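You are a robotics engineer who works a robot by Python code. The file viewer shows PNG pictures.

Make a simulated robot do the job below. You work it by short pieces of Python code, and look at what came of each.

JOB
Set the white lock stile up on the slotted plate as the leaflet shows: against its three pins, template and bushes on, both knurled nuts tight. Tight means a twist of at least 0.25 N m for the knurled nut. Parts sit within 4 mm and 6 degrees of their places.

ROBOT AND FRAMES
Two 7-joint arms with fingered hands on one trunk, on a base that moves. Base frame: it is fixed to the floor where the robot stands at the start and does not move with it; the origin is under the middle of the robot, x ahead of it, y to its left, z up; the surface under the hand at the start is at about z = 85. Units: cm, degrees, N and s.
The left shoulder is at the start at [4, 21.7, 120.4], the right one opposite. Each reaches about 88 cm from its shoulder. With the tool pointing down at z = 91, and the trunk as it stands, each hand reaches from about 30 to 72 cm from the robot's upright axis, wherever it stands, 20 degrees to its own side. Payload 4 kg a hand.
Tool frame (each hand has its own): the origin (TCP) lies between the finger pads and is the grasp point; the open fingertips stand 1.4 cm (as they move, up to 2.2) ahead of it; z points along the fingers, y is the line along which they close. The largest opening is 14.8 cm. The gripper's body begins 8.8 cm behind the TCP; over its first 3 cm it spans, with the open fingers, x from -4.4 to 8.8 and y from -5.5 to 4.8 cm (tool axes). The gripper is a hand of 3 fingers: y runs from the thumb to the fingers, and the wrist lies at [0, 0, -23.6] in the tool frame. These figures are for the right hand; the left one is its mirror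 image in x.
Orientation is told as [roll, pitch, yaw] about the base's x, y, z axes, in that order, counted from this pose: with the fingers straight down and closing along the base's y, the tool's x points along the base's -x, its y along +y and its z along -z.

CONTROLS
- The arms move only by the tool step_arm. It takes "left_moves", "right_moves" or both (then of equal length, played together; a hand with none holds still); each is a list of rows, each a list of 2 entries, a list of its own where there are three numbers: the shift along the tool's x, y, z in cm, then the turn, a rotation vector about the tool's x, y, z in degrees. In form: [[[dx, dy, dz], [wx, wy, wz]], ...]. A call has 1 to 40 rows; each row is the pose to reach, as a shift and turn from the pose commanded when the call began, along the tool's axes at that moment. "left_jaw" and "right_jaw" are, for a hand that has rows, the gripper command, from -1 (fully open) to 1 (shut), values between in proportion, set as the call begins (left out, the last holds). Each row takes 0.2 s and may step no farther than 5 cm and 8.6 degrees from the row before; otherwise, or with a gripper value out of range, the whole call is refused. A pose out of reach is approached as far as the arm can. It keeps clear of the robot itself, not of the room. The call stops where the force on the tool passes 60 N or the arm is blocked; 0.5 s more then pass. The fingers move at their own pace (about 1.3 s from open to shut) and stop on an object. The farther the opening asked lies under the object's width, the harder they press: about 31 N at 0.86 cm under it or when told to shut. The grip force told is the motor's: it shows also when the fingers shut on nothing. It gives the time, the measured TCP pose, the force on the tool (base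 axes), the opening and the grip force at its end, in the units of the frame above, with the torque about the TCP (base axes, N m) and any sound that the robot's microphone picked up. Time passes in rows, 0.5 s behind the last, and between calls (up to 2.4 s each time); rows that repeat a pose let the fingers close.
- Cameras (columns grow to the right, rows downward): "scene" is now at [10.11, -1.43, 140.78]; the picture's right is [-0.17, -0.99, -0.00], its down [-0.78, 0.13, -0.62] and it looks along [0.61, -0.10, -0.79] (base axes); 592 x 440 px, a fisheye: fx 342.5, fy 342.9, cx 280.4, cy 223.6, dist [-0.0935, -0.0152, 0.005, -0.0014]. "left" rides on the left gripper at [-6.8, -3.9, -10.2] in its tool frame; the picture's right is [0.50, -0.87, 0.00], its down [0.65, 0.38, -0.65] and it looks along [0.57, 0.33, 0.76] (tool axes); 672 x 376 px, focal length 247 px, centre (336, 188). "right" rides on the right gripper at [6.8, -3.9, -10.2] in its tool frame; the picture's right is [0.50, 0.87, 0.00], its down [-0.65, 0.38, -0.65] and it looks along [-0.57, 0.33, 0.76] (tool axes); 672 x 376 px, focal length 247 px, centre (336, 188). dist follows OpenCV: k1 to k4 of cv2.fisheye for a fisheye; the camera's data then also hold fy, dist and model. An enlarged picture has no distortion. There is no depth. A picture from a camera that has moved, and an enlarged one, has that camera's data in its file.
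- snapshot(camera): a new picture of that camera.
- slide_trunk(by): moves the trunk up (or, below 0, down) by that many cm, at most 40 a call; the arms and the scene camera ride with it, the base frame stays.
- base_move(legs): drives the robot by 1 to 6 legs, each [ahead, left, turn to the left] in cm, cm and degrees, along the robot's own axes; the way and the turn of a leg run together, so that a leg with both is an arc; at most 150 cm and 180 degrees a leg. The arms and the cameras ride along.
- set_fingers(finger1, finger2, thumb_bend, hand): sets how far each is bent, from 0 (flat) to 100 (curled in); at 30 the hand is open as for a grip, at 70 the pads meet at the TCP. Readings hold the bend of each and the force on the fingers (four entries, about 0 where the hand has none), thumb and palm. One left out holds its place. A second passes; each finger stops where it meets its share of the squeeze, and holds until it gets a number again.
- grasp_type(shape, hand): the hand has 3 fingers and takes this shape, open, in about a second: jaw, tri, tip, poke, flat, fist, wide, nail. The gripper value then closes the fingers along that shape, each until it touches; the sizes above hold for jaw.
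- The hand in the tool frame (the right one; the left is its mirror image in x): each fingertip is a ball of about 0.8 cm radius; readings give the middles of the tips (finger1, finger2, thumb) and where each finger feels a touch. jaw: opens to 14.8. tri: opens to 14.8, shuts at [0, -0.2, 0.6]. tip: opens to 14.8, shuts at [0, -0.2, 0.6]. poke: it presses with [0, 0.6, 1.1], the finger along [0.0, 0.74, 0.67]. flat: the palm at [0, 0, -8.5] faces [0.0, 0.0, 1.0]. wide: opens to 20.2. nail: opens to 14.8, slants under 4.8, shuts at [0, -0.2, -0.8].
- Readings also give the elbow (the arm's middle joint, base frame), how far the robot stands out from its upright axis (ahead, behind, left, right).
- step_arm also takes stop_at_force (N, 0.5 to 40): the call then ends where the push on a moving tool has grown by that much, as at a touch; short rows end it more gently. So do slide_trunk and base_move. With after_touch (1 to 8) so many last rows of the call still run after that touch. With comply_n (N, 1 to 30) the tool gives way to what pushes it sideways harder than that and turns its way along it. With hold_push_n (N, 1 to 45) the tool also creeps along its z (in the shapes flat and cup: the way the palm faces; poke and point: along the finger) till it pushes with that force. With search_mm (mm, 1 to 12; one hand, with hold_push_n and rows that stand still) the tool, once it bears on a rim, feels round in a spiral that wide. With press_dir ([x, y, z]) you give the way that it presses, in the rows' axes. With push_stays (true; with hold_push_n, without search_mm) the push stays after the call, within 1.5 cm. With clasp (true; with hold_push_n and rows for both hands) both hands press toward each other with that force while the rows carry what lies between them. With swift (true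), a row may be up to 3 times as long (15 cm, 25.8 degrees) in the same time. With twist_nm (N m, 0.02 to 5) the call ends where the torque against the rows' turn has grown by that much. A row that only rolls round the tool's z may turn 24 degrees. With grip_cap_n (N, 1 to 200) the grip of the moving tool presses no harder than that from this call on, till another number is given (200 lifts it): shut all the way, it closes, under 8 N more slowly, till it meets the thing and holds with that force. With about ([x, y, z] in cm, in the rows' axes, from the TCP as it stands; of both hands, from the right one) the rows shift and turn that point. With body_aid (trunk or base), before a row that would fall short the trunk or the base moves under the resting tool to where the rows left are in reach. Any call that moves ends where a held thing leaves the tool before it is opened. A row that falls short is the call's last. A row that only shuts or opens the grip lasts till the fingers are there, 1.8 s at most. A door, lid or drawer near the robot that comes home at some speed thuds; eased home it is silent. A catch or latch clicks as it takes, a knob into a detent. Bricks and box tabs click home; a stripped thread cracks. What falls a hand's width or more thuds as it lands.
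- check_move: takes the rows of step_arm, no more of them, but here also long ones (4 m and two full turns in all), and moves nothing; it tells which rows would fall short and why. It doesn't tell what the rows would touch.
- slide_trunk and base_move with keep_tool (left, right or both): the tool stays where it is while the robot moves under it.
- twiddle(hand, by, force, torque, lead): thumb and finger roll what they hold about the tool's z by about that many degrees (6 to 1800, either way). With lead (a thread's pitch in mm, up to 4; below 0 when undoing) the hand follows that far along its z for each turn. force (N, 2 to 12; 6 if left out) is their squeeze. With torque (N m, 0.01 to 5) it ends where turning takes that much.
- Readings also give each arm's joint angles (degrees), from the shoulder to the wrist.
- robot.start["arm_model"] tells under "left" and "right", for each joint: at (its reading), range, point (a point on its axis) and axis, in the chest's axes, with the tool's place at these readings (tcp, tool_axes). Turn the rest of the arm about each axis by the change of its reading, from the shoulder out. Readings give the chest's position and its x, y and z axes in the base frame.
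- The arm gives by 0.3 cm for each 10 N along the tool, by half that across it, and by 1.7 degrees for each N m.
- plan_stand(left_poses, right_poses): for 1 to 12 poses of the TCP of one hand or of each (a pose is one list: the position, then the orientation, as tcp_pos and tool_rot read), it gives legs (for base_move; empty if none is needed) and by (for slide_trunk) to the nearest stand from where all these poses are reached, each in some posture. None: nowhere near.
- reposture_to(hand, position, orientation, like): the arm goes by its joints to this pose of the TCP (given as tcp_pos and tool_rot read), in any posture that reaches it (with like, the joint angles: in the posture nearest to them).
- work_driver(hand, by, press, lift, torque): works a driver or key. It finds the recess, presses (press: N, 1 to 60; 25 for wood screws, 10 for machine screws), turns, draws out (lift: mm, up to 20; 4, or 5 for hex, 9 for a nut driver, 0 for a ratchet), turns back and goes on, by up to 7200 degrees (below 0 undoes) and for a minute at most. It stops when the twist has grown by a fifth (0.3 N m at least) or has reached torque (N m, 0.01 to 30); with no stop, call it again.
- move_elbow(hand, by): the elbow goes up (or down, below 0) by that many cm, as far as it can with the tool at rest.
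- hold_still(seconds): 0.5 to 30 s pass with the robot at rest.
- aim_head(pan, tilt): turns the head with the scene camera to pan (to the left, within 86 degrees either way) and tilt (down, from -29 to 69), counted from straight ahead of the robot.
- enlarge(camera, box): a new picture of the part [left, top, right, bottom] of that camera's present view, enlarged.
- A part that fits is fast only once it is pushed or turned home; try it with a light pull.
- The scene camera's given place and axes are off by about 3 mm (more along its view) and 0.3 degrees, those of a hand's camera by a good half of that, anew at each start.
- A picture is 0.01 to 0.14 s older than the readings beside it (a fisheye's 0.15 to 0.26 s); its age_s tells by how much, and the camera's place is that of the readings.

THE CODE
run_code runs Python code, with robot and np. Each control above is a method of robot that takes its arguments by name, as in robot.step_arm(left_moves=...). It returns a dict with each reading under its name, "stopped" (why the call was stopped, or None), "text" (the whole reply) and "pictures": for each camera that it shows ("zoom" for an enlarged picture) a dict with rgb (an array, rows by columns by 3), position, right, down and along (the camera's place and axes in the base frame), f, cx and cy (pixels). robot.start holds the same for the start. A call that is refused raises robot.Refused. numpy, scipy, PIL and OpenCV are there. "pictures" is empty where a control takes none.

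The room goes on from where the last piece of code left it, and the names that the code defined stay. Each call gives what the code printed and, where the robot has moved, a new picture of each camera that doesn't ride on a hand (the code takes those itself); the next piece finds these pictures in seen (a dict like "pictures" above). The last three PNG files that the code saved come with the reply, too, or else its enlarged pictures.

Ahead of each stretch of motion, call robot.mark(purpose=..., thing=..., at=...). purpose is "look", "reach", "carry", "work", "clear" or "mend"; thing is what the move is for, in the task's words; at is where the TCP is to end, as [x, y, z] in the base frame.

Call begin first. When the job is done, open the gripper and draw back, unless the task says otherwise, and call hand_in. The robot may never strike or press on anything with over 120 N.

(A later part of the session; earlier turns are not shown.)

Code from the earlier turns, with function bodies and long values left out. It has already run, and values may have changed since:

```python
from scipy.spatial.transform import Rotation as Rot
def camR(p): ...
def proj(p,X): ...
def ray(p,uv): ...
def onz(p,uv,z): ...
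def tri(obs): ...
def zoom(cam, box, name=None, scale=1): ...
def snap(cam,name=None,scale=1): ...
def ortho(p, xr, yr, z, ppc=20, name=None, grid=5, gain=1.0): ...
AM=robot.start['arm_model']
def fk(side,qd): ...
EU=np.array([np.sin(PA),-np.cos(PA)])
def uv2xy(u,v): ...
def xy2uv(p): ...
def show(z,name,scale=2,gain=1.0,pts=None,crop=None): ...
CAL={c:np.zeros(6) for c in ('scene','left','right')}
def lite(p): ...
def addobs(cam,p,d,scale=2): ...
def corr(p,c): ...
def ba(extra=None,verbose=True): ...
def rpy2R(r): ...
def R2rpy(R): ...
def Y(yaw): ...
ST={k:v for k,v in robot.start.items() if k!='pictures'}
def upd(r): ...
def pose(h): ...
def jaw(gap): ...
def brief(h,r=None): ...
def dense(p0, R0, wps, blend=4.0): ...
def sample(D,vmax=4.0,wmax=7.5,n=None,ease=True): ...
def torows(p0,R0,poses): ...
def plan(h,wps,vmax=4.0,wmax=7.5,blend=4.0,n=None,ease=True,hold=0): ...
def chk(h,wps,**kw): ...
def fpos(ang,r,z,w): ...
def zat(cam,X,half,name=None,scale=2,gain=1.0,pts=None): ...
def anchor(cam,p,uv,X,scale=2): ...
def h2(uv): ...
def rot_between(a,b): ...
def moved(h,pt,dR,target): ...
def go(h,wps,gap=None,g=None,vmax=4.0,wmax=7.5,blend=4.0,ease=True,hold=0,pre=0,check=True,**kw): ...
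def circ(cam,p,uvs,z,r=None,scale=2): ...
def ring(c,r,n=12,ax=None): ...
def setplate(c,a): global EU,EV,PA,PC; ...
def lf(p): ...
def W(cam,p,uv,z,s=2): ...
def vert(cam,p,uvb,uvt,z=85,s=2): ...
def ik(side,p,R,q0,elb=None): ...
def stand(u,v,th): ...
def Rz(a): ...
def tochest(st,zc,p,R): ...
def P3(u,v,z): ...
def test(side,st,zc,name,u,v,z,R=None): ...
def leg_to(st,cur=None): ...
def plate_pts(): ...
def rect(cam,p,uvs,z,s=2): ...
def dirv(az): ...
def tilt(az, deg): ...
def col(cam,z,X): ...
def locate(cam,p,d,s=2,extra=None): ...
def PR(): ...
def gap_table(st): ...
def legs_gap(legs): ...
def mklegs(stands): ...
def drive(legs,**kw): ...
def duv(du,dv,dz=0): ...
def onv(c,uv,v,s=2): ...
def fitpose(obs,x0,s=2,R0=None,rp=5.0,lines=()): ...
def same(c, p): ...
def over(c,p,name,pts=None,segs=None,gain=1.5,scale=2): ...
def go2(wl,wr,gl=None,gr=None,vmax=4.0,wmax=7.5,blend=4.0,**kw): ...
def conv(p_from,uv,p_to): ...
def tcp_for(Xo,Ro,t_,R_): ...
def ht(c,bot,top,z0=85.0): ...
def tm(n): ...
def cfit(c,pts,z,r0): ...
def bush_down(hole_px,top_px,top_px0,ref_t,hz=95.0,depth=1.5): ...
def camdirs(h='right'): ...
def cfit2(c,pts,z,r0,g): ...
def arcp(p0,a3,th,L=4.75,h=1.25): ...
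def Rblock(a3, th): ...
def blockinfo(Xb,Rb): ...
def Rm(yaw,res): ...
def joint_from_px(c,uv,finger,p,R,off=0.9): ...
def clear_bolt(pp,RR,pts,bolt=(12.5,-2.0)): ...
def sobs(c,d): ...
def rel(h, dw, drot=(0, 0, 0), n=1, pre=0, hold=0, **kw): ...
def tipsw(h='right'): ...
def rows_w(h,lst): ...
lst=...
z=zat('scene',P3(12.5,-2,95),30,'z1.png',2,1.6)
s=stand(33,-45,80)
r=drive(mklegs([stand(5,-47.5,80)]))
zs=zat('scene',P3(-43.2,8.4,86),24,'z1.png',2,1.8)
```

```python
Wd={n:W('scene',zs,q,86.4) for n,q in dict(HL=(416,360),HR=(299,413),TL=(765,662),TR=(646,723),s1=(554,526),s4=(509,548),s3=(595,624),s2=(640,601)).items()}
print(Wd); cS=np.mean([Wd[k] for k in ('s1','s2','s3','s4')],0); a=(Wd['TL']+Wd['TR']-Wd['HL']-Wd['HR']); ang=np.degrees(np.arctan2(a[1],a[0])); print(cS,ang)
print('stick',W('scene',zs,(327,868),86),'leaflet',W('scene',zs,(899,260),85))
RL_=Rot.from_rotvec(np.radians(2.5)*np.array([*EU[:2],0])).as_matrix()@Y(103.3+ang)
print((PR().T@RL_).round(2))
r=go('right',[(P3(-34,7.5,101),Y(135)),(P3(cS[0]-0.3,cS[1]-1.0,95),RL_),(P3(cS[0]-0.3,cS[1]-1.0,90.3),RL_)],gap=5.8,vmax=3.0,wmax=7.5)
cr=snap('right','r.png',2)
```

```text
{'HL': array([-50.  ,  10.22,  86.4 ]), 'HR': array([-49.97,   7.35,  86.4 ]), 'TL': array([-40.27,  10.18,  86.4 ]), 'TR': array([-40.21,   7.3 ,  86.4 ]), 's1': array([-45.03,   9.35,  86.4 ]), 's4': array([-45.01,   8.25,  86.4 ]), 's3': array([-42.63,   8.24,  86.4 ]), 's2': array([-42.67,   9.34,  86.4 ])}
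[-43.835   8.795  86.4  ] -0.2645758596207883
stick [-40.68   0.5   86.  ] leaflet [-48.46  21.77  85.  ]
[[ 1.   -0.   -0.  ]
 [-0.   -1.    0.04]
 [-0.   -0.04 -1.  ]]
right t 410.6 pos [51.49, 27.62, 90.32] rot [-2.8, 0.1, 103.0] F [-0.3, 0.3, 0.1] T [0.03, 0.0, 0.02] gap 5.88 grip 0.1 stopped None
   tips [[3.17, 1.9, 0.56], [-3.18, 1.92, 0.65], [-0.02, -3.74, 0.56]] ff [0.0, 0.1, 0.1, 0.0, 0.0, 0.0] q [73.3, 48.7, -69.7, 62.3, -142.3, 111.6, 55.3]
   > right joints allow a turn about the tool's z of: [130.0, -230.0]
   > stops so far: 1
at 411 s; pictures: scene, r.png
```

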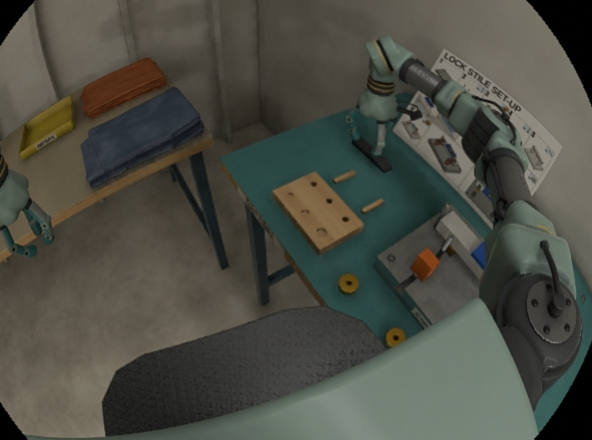

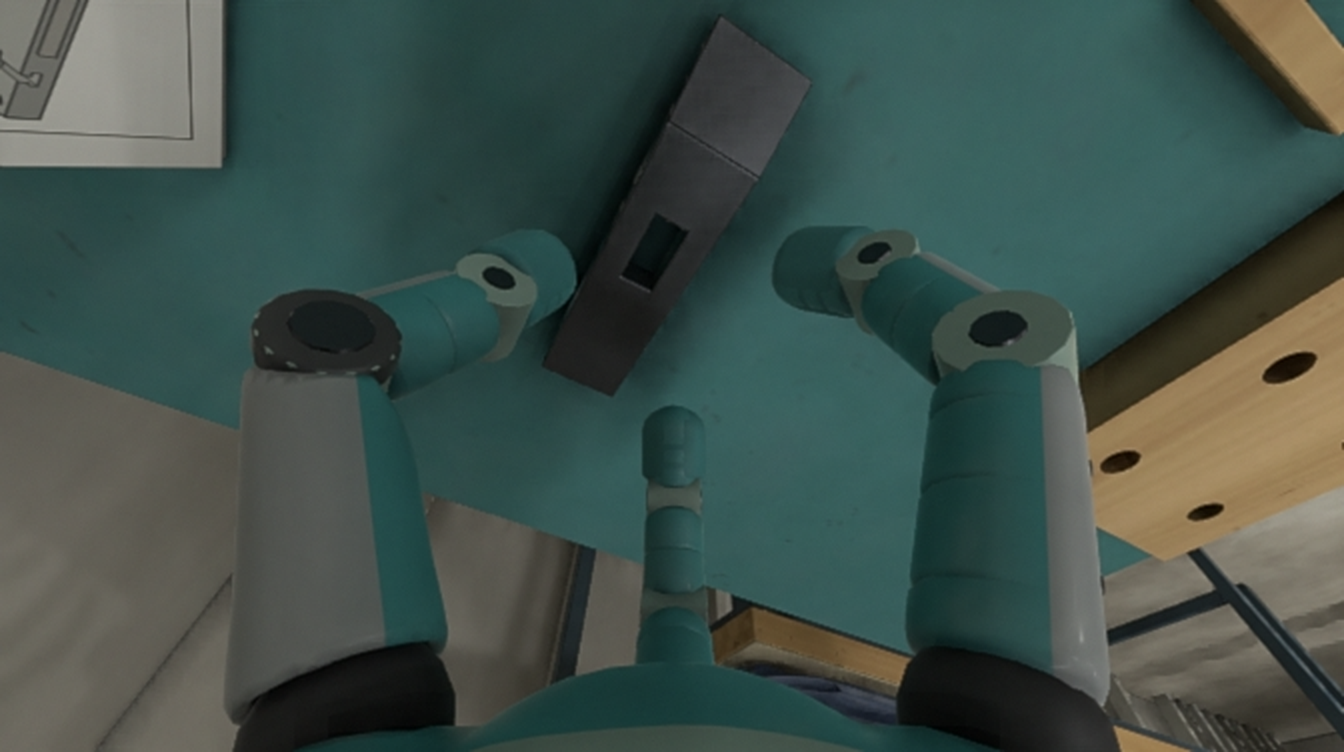

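```python
c=corr(cr,CAL['right'])
R0=Rz(-90)@PR() if Rz(90).shape==(3,3) else None
print((PR().T@R0).round(2))
Xs,Rs=fitpose(sobs(c,dict(NL=(722,15),NR=(812,81),TL=(670,121),TR=(758,178),HL=(544,365),HR=(612,396),s2=(656,212),s3=(688,231),s4=(652,291),s1=(621,276))),P3(-43.8,8.8,86.3),R0=R0)
p,R=pose('right'); print('tool', (R.T@(Xs-p)).round(2), xy2uv(p))
```

```text
[[ 0.  1.  0.]
 [-1.  0.  0.]
 [ 0.  0.  1.]]
  fit uv [-43.683   8.683] z 86.06 rot(u,v,z) [ 0.05  0.35 -0.08] res [0.05 0.05 0.04 0.04 0.06 0.05 0.03 0.02 0.03 0.03]
tool [ 0.31 -0.72  4.3 ] [-44.004   7.757]
at 411 s; pictures: none, as the robot has not moved
```

```python
p,R=pose('right')
zs_=[-1.0,-2.0,-2.8,-3.3,-3.55,-3.7,-3.85,-4.0]
r=upd(robot.step_arm(right_moves=rows_w('right',[((0,0,d),(0,0,0)) for d in zs_]),stop_at_force=1.5)); brief('right',r); print(tipsw())
cr=snap('right','r.png',2)
```

```text
right t 413.3 pos [51.28, 27.45, 86.58] rot [-2.6, 0.1, 103.2] F [0.3, 0.4, -0.4] T [0.02, 0.0, 0.01] gap 5.94 grip 0.1 stopped stopped in row 8 (right hand): the force on the tool changed by as much as was asked; the commanded pose now lies on the row's line, as far along as the tool got
   tips [[3.17, 1.9, 0.56], [-3.31, 1.8, 0.59], [-0.02, -3.74, 0.56]] ff [0.0, 0.0, 0.0, 0.0, 0.1, 0.0] q [69.1, 47.5, -68.4, 60.2, -141.7, 106.8, 56.7]
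   > right joints allow a turn about the tool's z of: [120.0, -240.0]
   > stops so far: 1
   > stopped in row 8 (right hand): the force on the tool changed by as much as was asked; the commanded pose now lies on the row's line, as far along as the tool got
[[-40.72   5.63  85.94]
 [-47.2    5.75  85.9 ]
 [-43.9   11.27  86.19]]
at 413 s; pictures: scene, r.png
```

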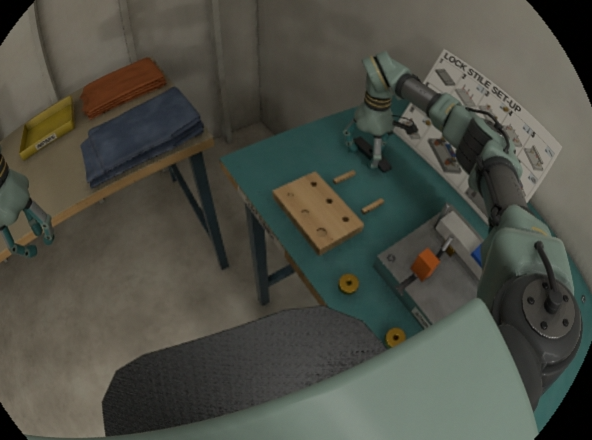

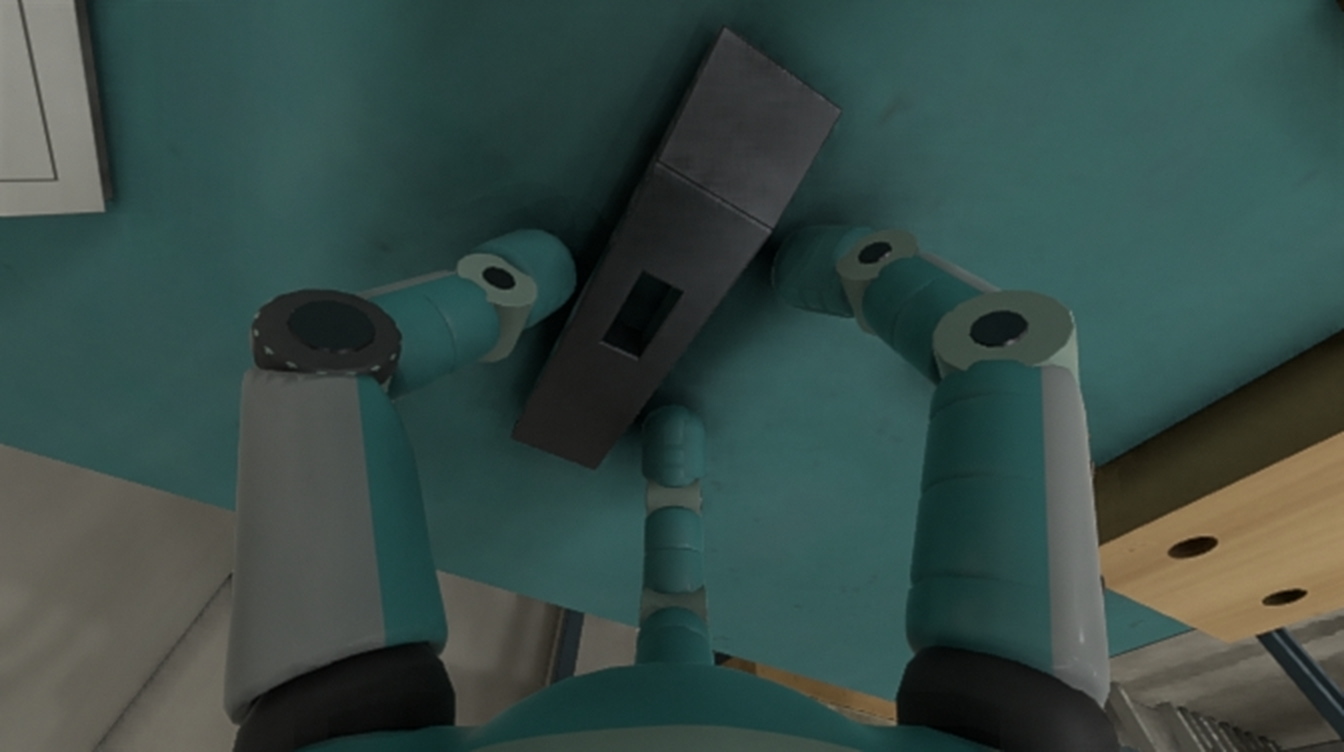

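```python
lst=[((0,0,0),(0,0,0))]*5+[((0,0,-0.12),(0,0,0)),((0,0,-0.25),(0,0,0)),((0,0,-0.36),(0,0,0))]
r=upd(robot.step_arm(right_moves=rows_w('right',lst),right_jaw=1,grip_cap_n=3)); brief('right',r); print(tipsw())
r=rel('right',(0,0,0.0),n=1,hold=2,g=1,grip_cap_n=16); print(tipsw())
cr=snap('right','r.png',2)
```

```text
right t 416.3 pos [51.26, 27.64, 86.62] rot [-2.8, 0.1, 103.1] F [-1.3, 1.1, 4.5] T [-0.01, 0.0, 0.0] gap 3.47 grip 3.1 stopped None
   tips [[1.45, 0.85, 0.52], [-1.18, 0.81, 0.68], [0.05, -3.4, 0.53]] ff [1.5, 5.1, 0.0, 0.1, 4.2, 0.0] q [68.9, 47.3, -68.2, 60.0, -141.7, 106.3, 56.8]
   > right_touch: [[1.4, 0.22, 0.51], [-1.02, 0.61, 0.94], [-0.03, -2.74, 0.55]]
   > right joints allow a turn about the tool's z of: [120.0, -240.0]
   > stops so far: 1
[[-42.63   6.71  86.06]
 [-45.26   6.77  85.9 ]
 [-44.01  10.96  86.26]]
right t 417.1 pos [51.3, 27.66, 86.29] rot [-2.8, 0.2, 103.0] F [-0.9, 0.0, 2.1] T [0.04, -0.13, 0.01] gap 3.36 grip 15.5 stopped None
   tips [[0.77, 0.86, 0.29], [-0.53, 0.78, 0.28], [-0.01, -3.34, 0.43]] ff [9.6, 11.8, 0.0, 0.0, 16.2, 0.1] q [68.9, 47.2, -68.3, 59.7, -141.7, 106.2, 56.8]
   > right_mean force: [-1.36, 0.24, 3.28]
   > right_touch: [[0.62, 0.33, 0.42], [-0.39, 0.31, 0.4], [0.04, -2.82, 0.47]]
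   > right joints allow a turn about the tool's z of: [120.0, -240.0]
   > stops so far: 1
   uv [-44.086   7.581]
[[-43.32   6.73  85.96]
 [-44.62   6.82  85.97]
 [-44.08  10.94  86.02]]
at 417 s; pictures: scene, r.png
```

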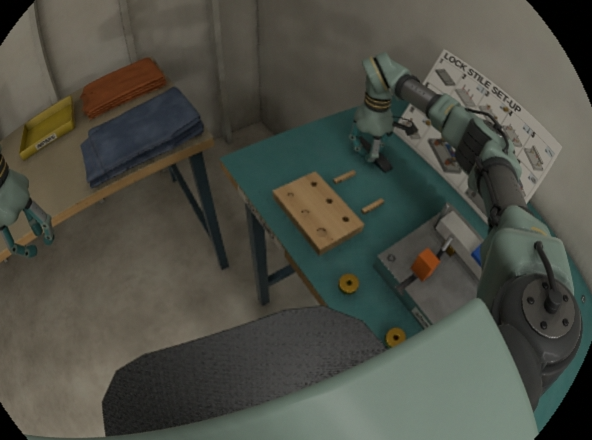

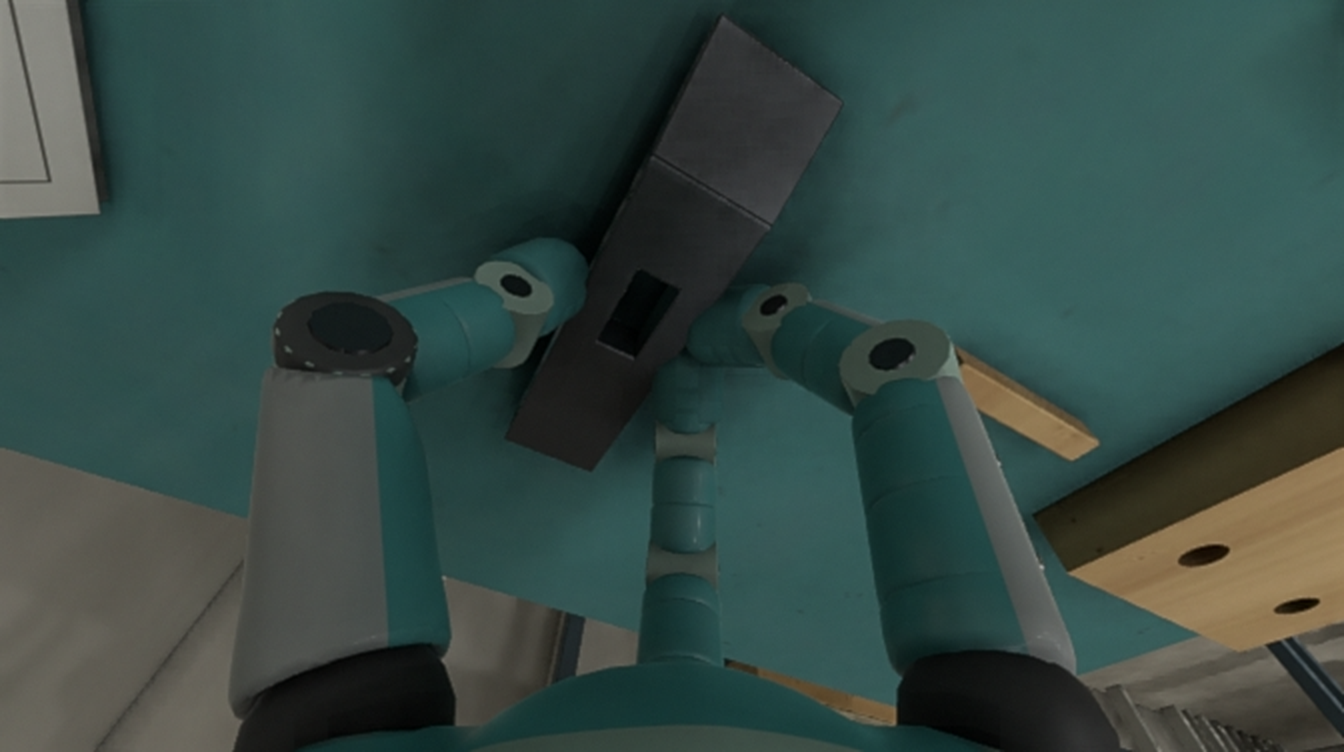

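```python
sA=stand(31,-45.3,80)
for nm,a in dict(boltL=(-11.3,-2,95.4,Y(193)),F43=(29.8,37.6,85.8,Y(43)),F283=(29.8,37.6,85.8,Y(283)),F163=(29.8,37.6,85.8,Y(163))).items(): test('right',sA,121.4,nm,*a)
robot.mark(purpose='carry',thing='second strap',at=[round(float(x),1) for x in P3(-11.3,-2.2,95.4)])
p,R=pose('right')
Rc=Rz(90)@R
r=go('right',[(p+np.array([0,0,4.0]),R),(P3(-41,2,96),Rz(40)@R),(P3(-37.3,-4.4,100.6),Rc)],vmax=2.2,wmax=7.0,blend=2.5)
cr=snap('right','r.png',2)
```

```text
boltL chest [ 48. -35. -26.] q [  87.   58.  -90.   98. -126.  106.   -3.] err 0.0
F43 chest [ 15. -81. -35.] q [ 122.   98. -145.   43. -101.   85.   60.] err 0.0
F283 chest [ 15. -81. -35.] q [  92.   88. -145.   32.  -63.   79.  170.] err 1.0
F163 chest [ 15. -81. -35.] q [ 122.   98. -145.   43. -101.   85.  -59.] err 0.0
right t 421.1 pos [41.44, 18.22, 100.59] rot [-2.8, 0.1, -166.7] F [0.5, -0.9, -2.8] T [-0.04, 0.08, 0.01] gap 3.3 grip 15.6 stopped None
   tips [[0.72, 0.69, 0.27], [-0.46, 0.81, 0.41], [0.0, -3.37, 0.63]] ff [11.7, 14.3, 0.1, 0.1, 17.2, 0.1] q [88.9, 59.7, -81.5, 102.0, -129.7, 116.7, -6.8]
   > right_touch: [[0.57, 0.25, 0.46], [-0.33, 0.23, 0.47], [0.05, -2.97, 0.51]]
   > right joints allow a turn about the tool's z of: [200.0, -170.0]
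   > stops so far: 1
at 421 s; pictures: scene, r.png
```

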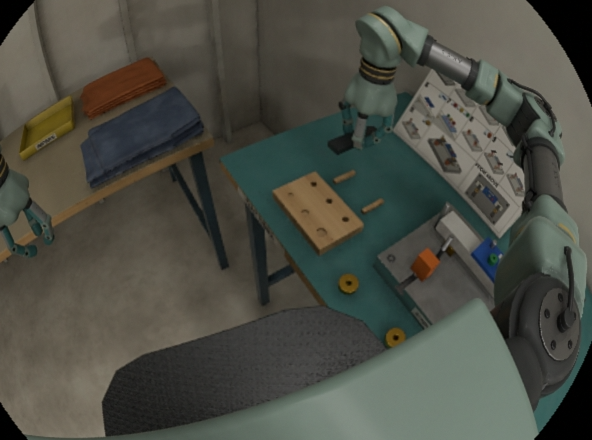

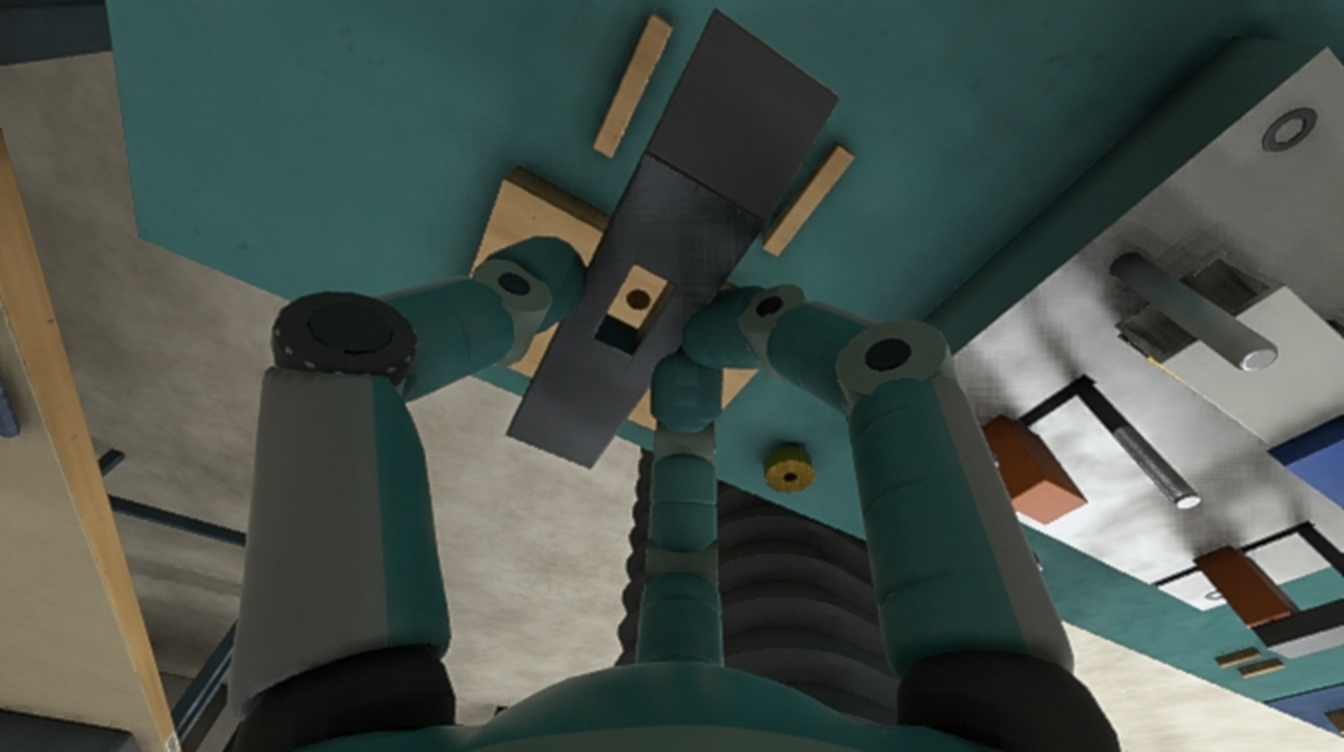

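```python
zb0=zat('scene',P3(-12.5,-2,94),32,'z0.png',2,1.6)
legs=mklegs([stand(31,-45.4,80)])
r=drive(legs)
cr=snap('right','r.png',2)
z=zat('scene',P3(-12.5,-2,96),26,'z1.png',2,1.6)
```

```text
[[-24.85, -6.61, -0.19]] ([(np.float64(2.0), np.float64(2.0))], array([ 30.997, -45.401]), np.float64(80.00145299245895))
right t 423.7 pos [49.52, -6.51, 100.57] rot [-2.7, -0.2, -167.0] F [-0.4, -0.2, -2.7] T [-0.05, 0.0, 0.0] gap 3.17 grip 16.4 stopped None
   tips [[0.81, 0.67, 0.27], [-0.39, 0.72, 0.34], [0.0, -3.37, 0.63]] ff [11.4, 14.8, 0.0, 0.0, 18.2, 0.1] q [88.9, 59.6, -81.5, 101.9, -129.7, 116.7, -6.8]
   > right_touch: [[0.49, 0.37, 0.44], [-0.25, 0.3, 0.54], [-0.04, -2.82, 0.52]]
   > stops so far: 1
[16.99, -57.35, 93.0] [ 30.743 -45.376] th 79.7 gap 1.9 R [-11.244  -2.017] L [-20.007 -63.306]
at 424 s; pictures: scene, z0.png, r.png, z1.png
```

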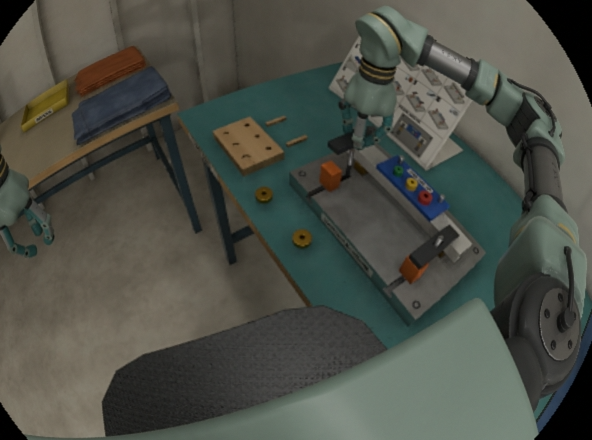

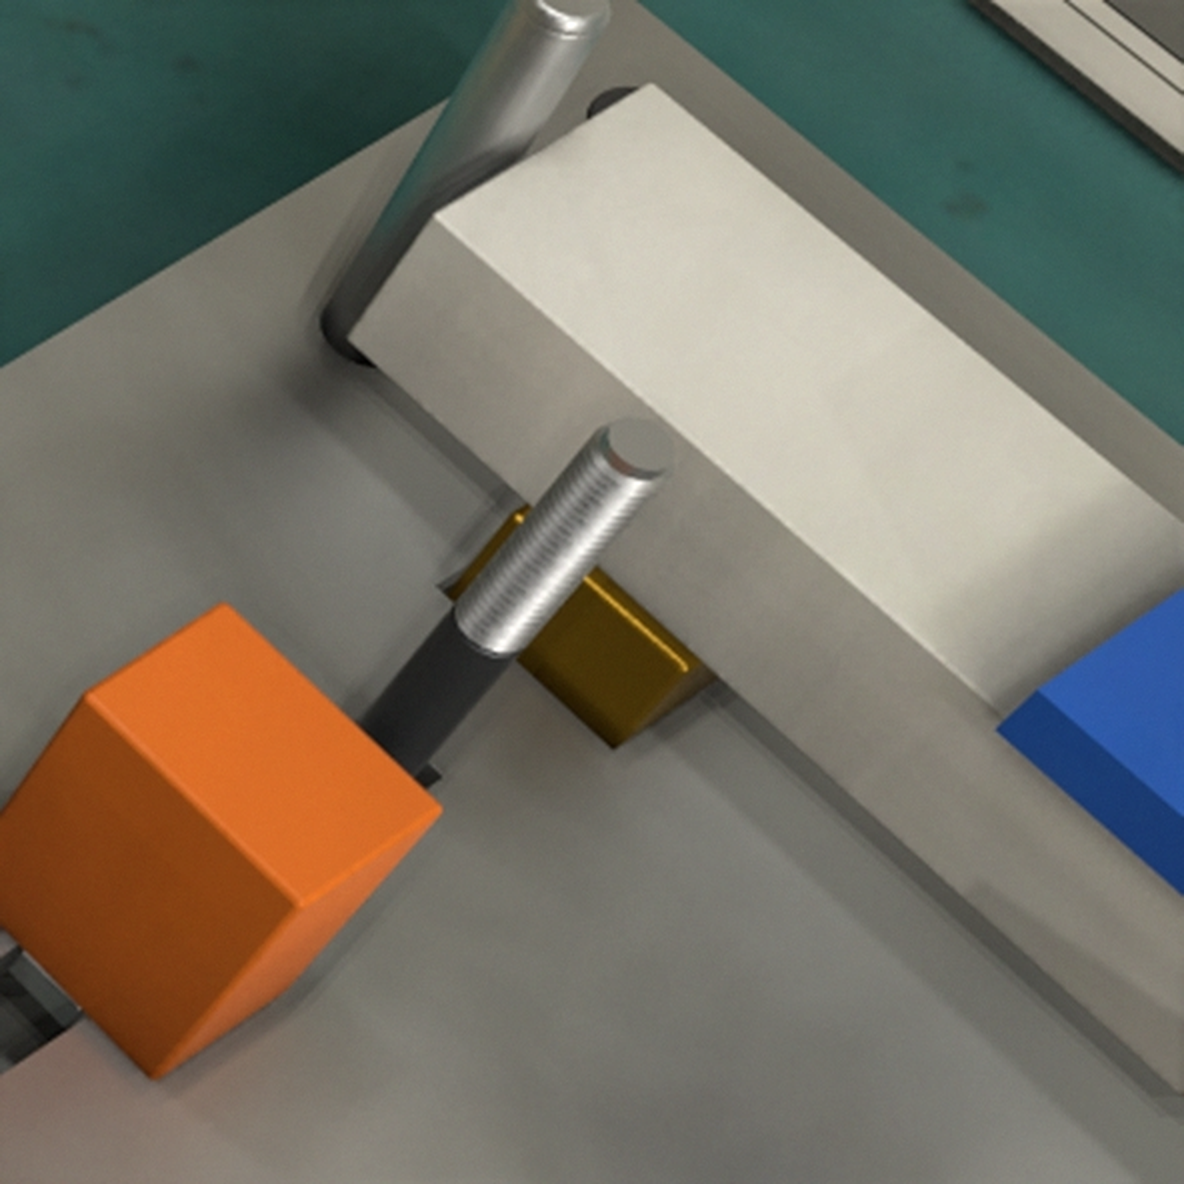

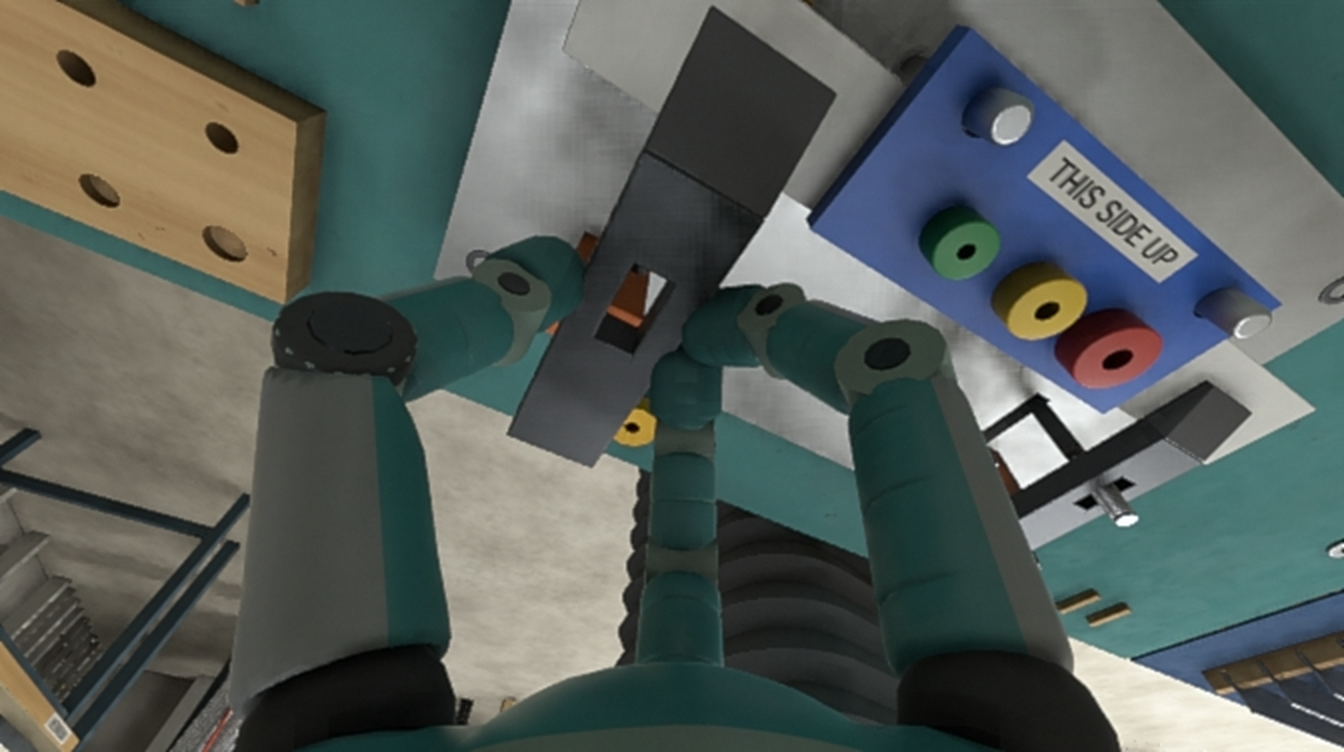

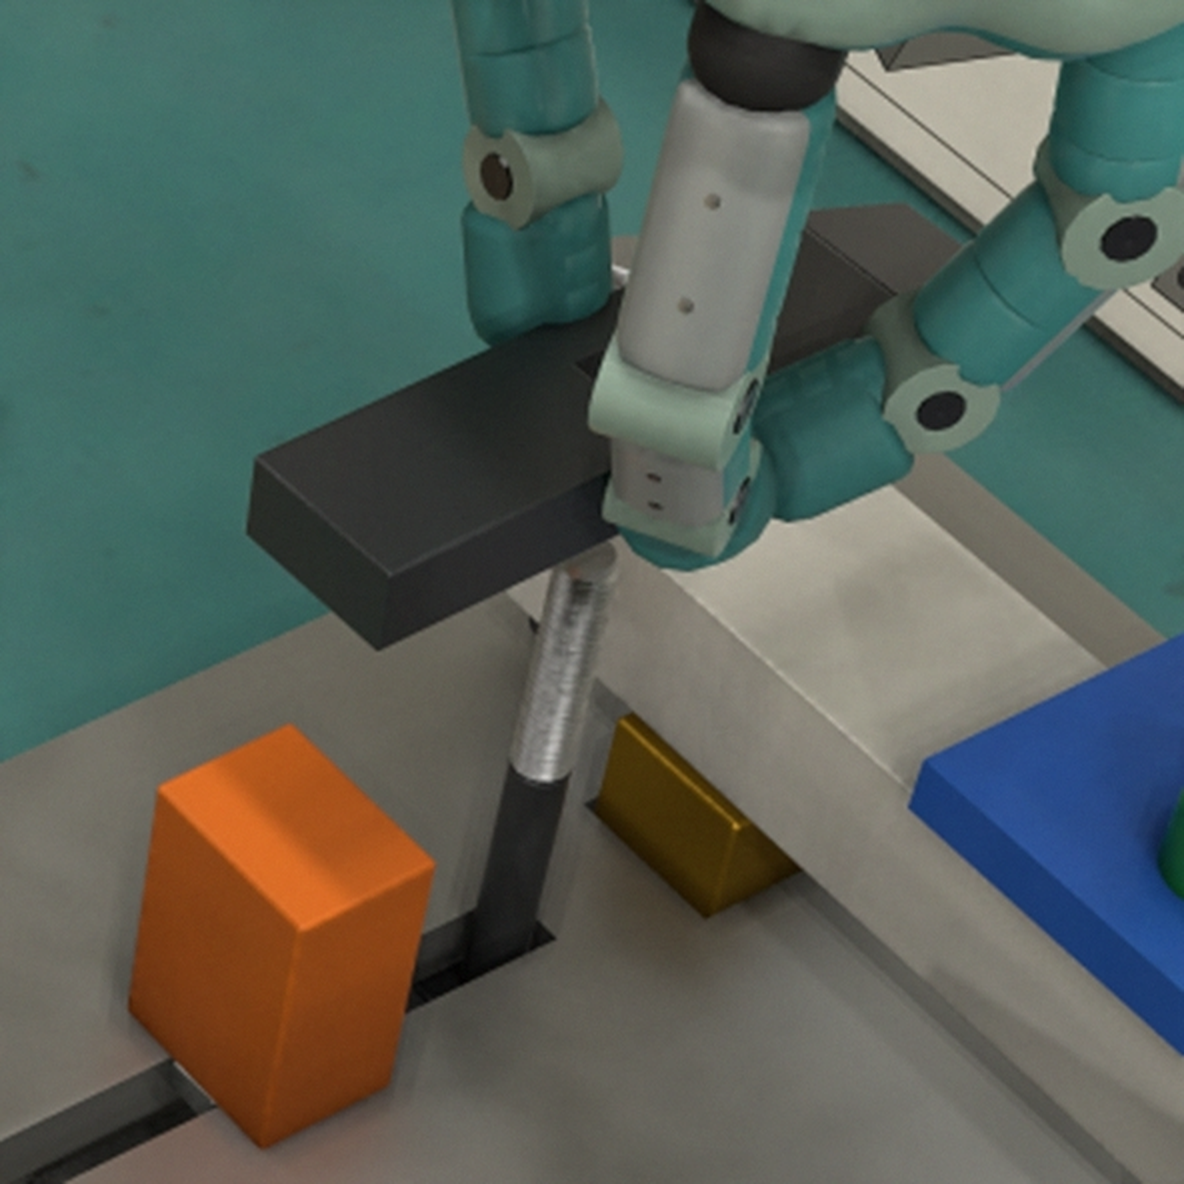

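```python
ch=corr(cr,CAL['right']); cz=corr(z,CAL['scene'])
oH=sobs(ch,dict(NL=(713,6),NR=(837,95),TL=(645,149),TR=(766,217),HL=(508,434),HR=(592,467),s2=(636,262),s3=(676,282),s4=(633,354),s1=(594,338)))
oS=sobs(cz,dict(HL=(257,459),HR=(388,575),HLb=(247,531),HRb=(379,650),NL=(907,203),s1=(577,364)))
X2,R2=fitpose(oH,P3(-12.5,-2,100.5)); X3,R3=fitpose(oH+oS,P3(-12.5,-2,100.5))
for zz in (96.72,96.95): print('bolt',W('scene',zb0,(637,446),zz),W('scene',z,(591,560),zz))
print('templ',W('scene',zb0,(1042,690),95),W('scene',z,(926,763),95),'hand',W('right',cr,(809,224),95),W('right',cr,(809,224),94.8))
print('stile',W('scene',zb0,(438,215),94),W('scene',zb0,(651,83),94),'hand',W('right',cr,(564,50),94),W('right',cr,(564,50),93.8))
print('heel',[W('scene',z,q,94.0) for q in [(292,725),(435,862),(301,931),(160,790)]],[W('scene',zb0,q,94.0) for q in [(225,603),(443,808),(300,906),(88,694)]])
zr=zat('right',P3(-12.5,-2,99.5),45,'z2.png',2,1.6)
```

```text
fit uv [-12.608  -1.625] z 100.27 rot(u,v,z) [-0.02 -0.22  0.89] res [0.03 0.   0.03 0.05 0.05 0.04 0.02 0.04 0.03 0.07]
  fit uv [-12.645  -1.519] z 100.47 rot(u,v,z) [ 0.23 -0.66  0.9 ] res [0.09 0.11 0.08 0.08 0.11 0.08 0.03 0.05 0.01 0.04 0.05 0.05 0.07 0.09 0.02 0.04]
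bolt [-12.7   -1.75  96.72] [-12.83  -1.86  96.72]
bolt [-12.65  -1.97  96.95] [-12.65  -2.06  96.95]
templ [-7.98  1.18 95.  ] [-8.09  1.04 95.  ] hand [-8.13  1.15 95.  ] [-8.05  1.1  94.8 ]
stile [-17.22   1.51  94.  ] [-17.23   5.82  94.  ] hand [-17.14   1.4   94.  ] [-17.17   1.36  93.8 ]
heel [array([-14.48,  -5.74,  94.  ]), array([-11.03,  -5.69,  94.  ]), array([-10.96,  -8.24,  94.  ]), array([-14.42,  -8.28,  94.  ])] [array([-14.4 ,  -5.65,  94.  ]), array([-10.89,  -5.61,  94.  ]), array([-10.88,  -8.16,  94.  ]), array([-14.36,  -8.14,  94.  ])]
at 424 s; pictures: z2.png
```

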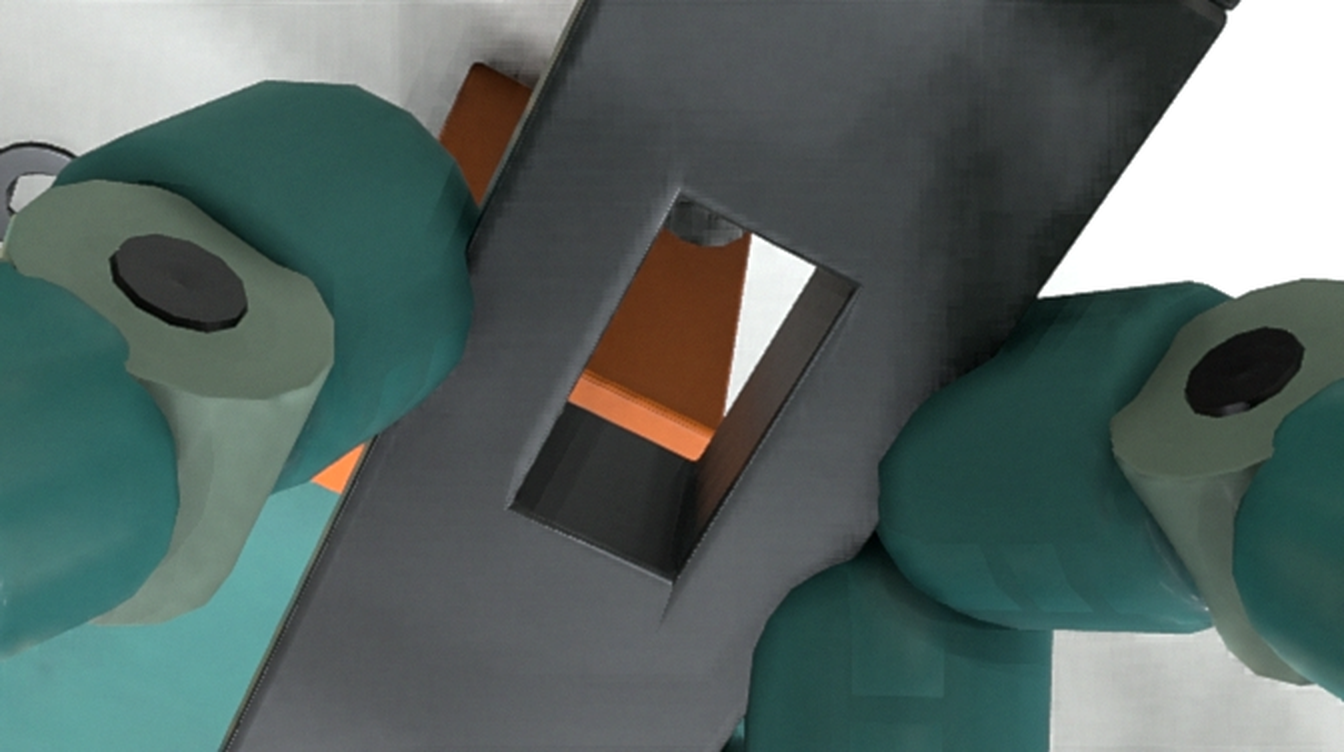

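```python
b=W('right',zr,(706,211),96.72); print('bolt hand',b)
chz=corr(zr,CAL['right'])
oH2=sobs(ch,dict(NL=(713,6),NR=(837,95),TL=(645,149),TR=(766,217),HL=(508,434),HR=(592,467)))+sobs(chz,dict(s2=(680,187),s3=(860,285),s4=(673,584),s1=(509,507),s4b=(697,462)))
X2,R2=fitpose(oH2,P3(-12.5,-2,100.5))
dR=PR()@R2.T
ub=np.clip(b[0],-12.72,-12.55)
p1,R1=moved('right',X2,dR,P3(ub,-2.02,98.6))
p2=p1+np.array([0,0,-3.6])
r=go('right',[(p1+np.array([0,0,0.3]),R1),(p2,R1)],vmax=0.5,blend=0.3,stop_at_force=2.6)
print(tipsw())
cr=snap('right','r.png',2)
z=zat('scene',P3(-12.5,-2,95),26,'z1.png',2,1.6)
zr=zat('right',P3(-12.5,-2,96),45,'z2.png',2,1.5)
```

```text
bolt hand [-12.49  -2.23  96.72]
  fit uv [-12.62   -1.625] z 100.31 rot(u,v,z) [ 0.16 -1.13  0.97] res [0.03 0.01 0.03 0.06 0.05 0.05 0.05 0.03 0.06 0.05 0.04]
right t 427.0 pos [49.18, -6.65, 95.4] rot [-3.8, -0.2, -168.0] F [-0.1, 1.0, -3.3] T [-0.07, -0.02, -0.01] gap 3.39 grip 15.7 stopped stopped in row 13 (right hand): the force on the tool changed by as much as was asked; the commanded pose now lies on the row's line, as far along as the tool got
   tips [[0.69, 0.55, 0.18], [-0.47, 0.6, 0.32], [-0.06, -3.46, 0.63]] ff [10.6, 14.3, 0.0, 0.0, 18.5, 0.1] q [81.1, 60.2, -80.3, 103.8, -130.9, 108.8, -0.8]
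   > right_touch: [[0.56, 0.22, 0.47], [-0.45, 0.17, 0.62], [0.03, -3.01, 0.46]]
   > right joints allow a turn about the tool's z of: [190.0, -180.0]
   > stops so far: 1
   > stopped in row 13 (right hand): the force on the tool changed by as much as was asked; the commanded pose now lies on the row's line, as far along as the tool got
[[-10.63  -1.7   95.18]
 [-10.62  -2.86  95.04]
 [-14.68  -2.36  95.  ]]
at 427 s; pictures: scene, r.png, z1.png, z2.png
```

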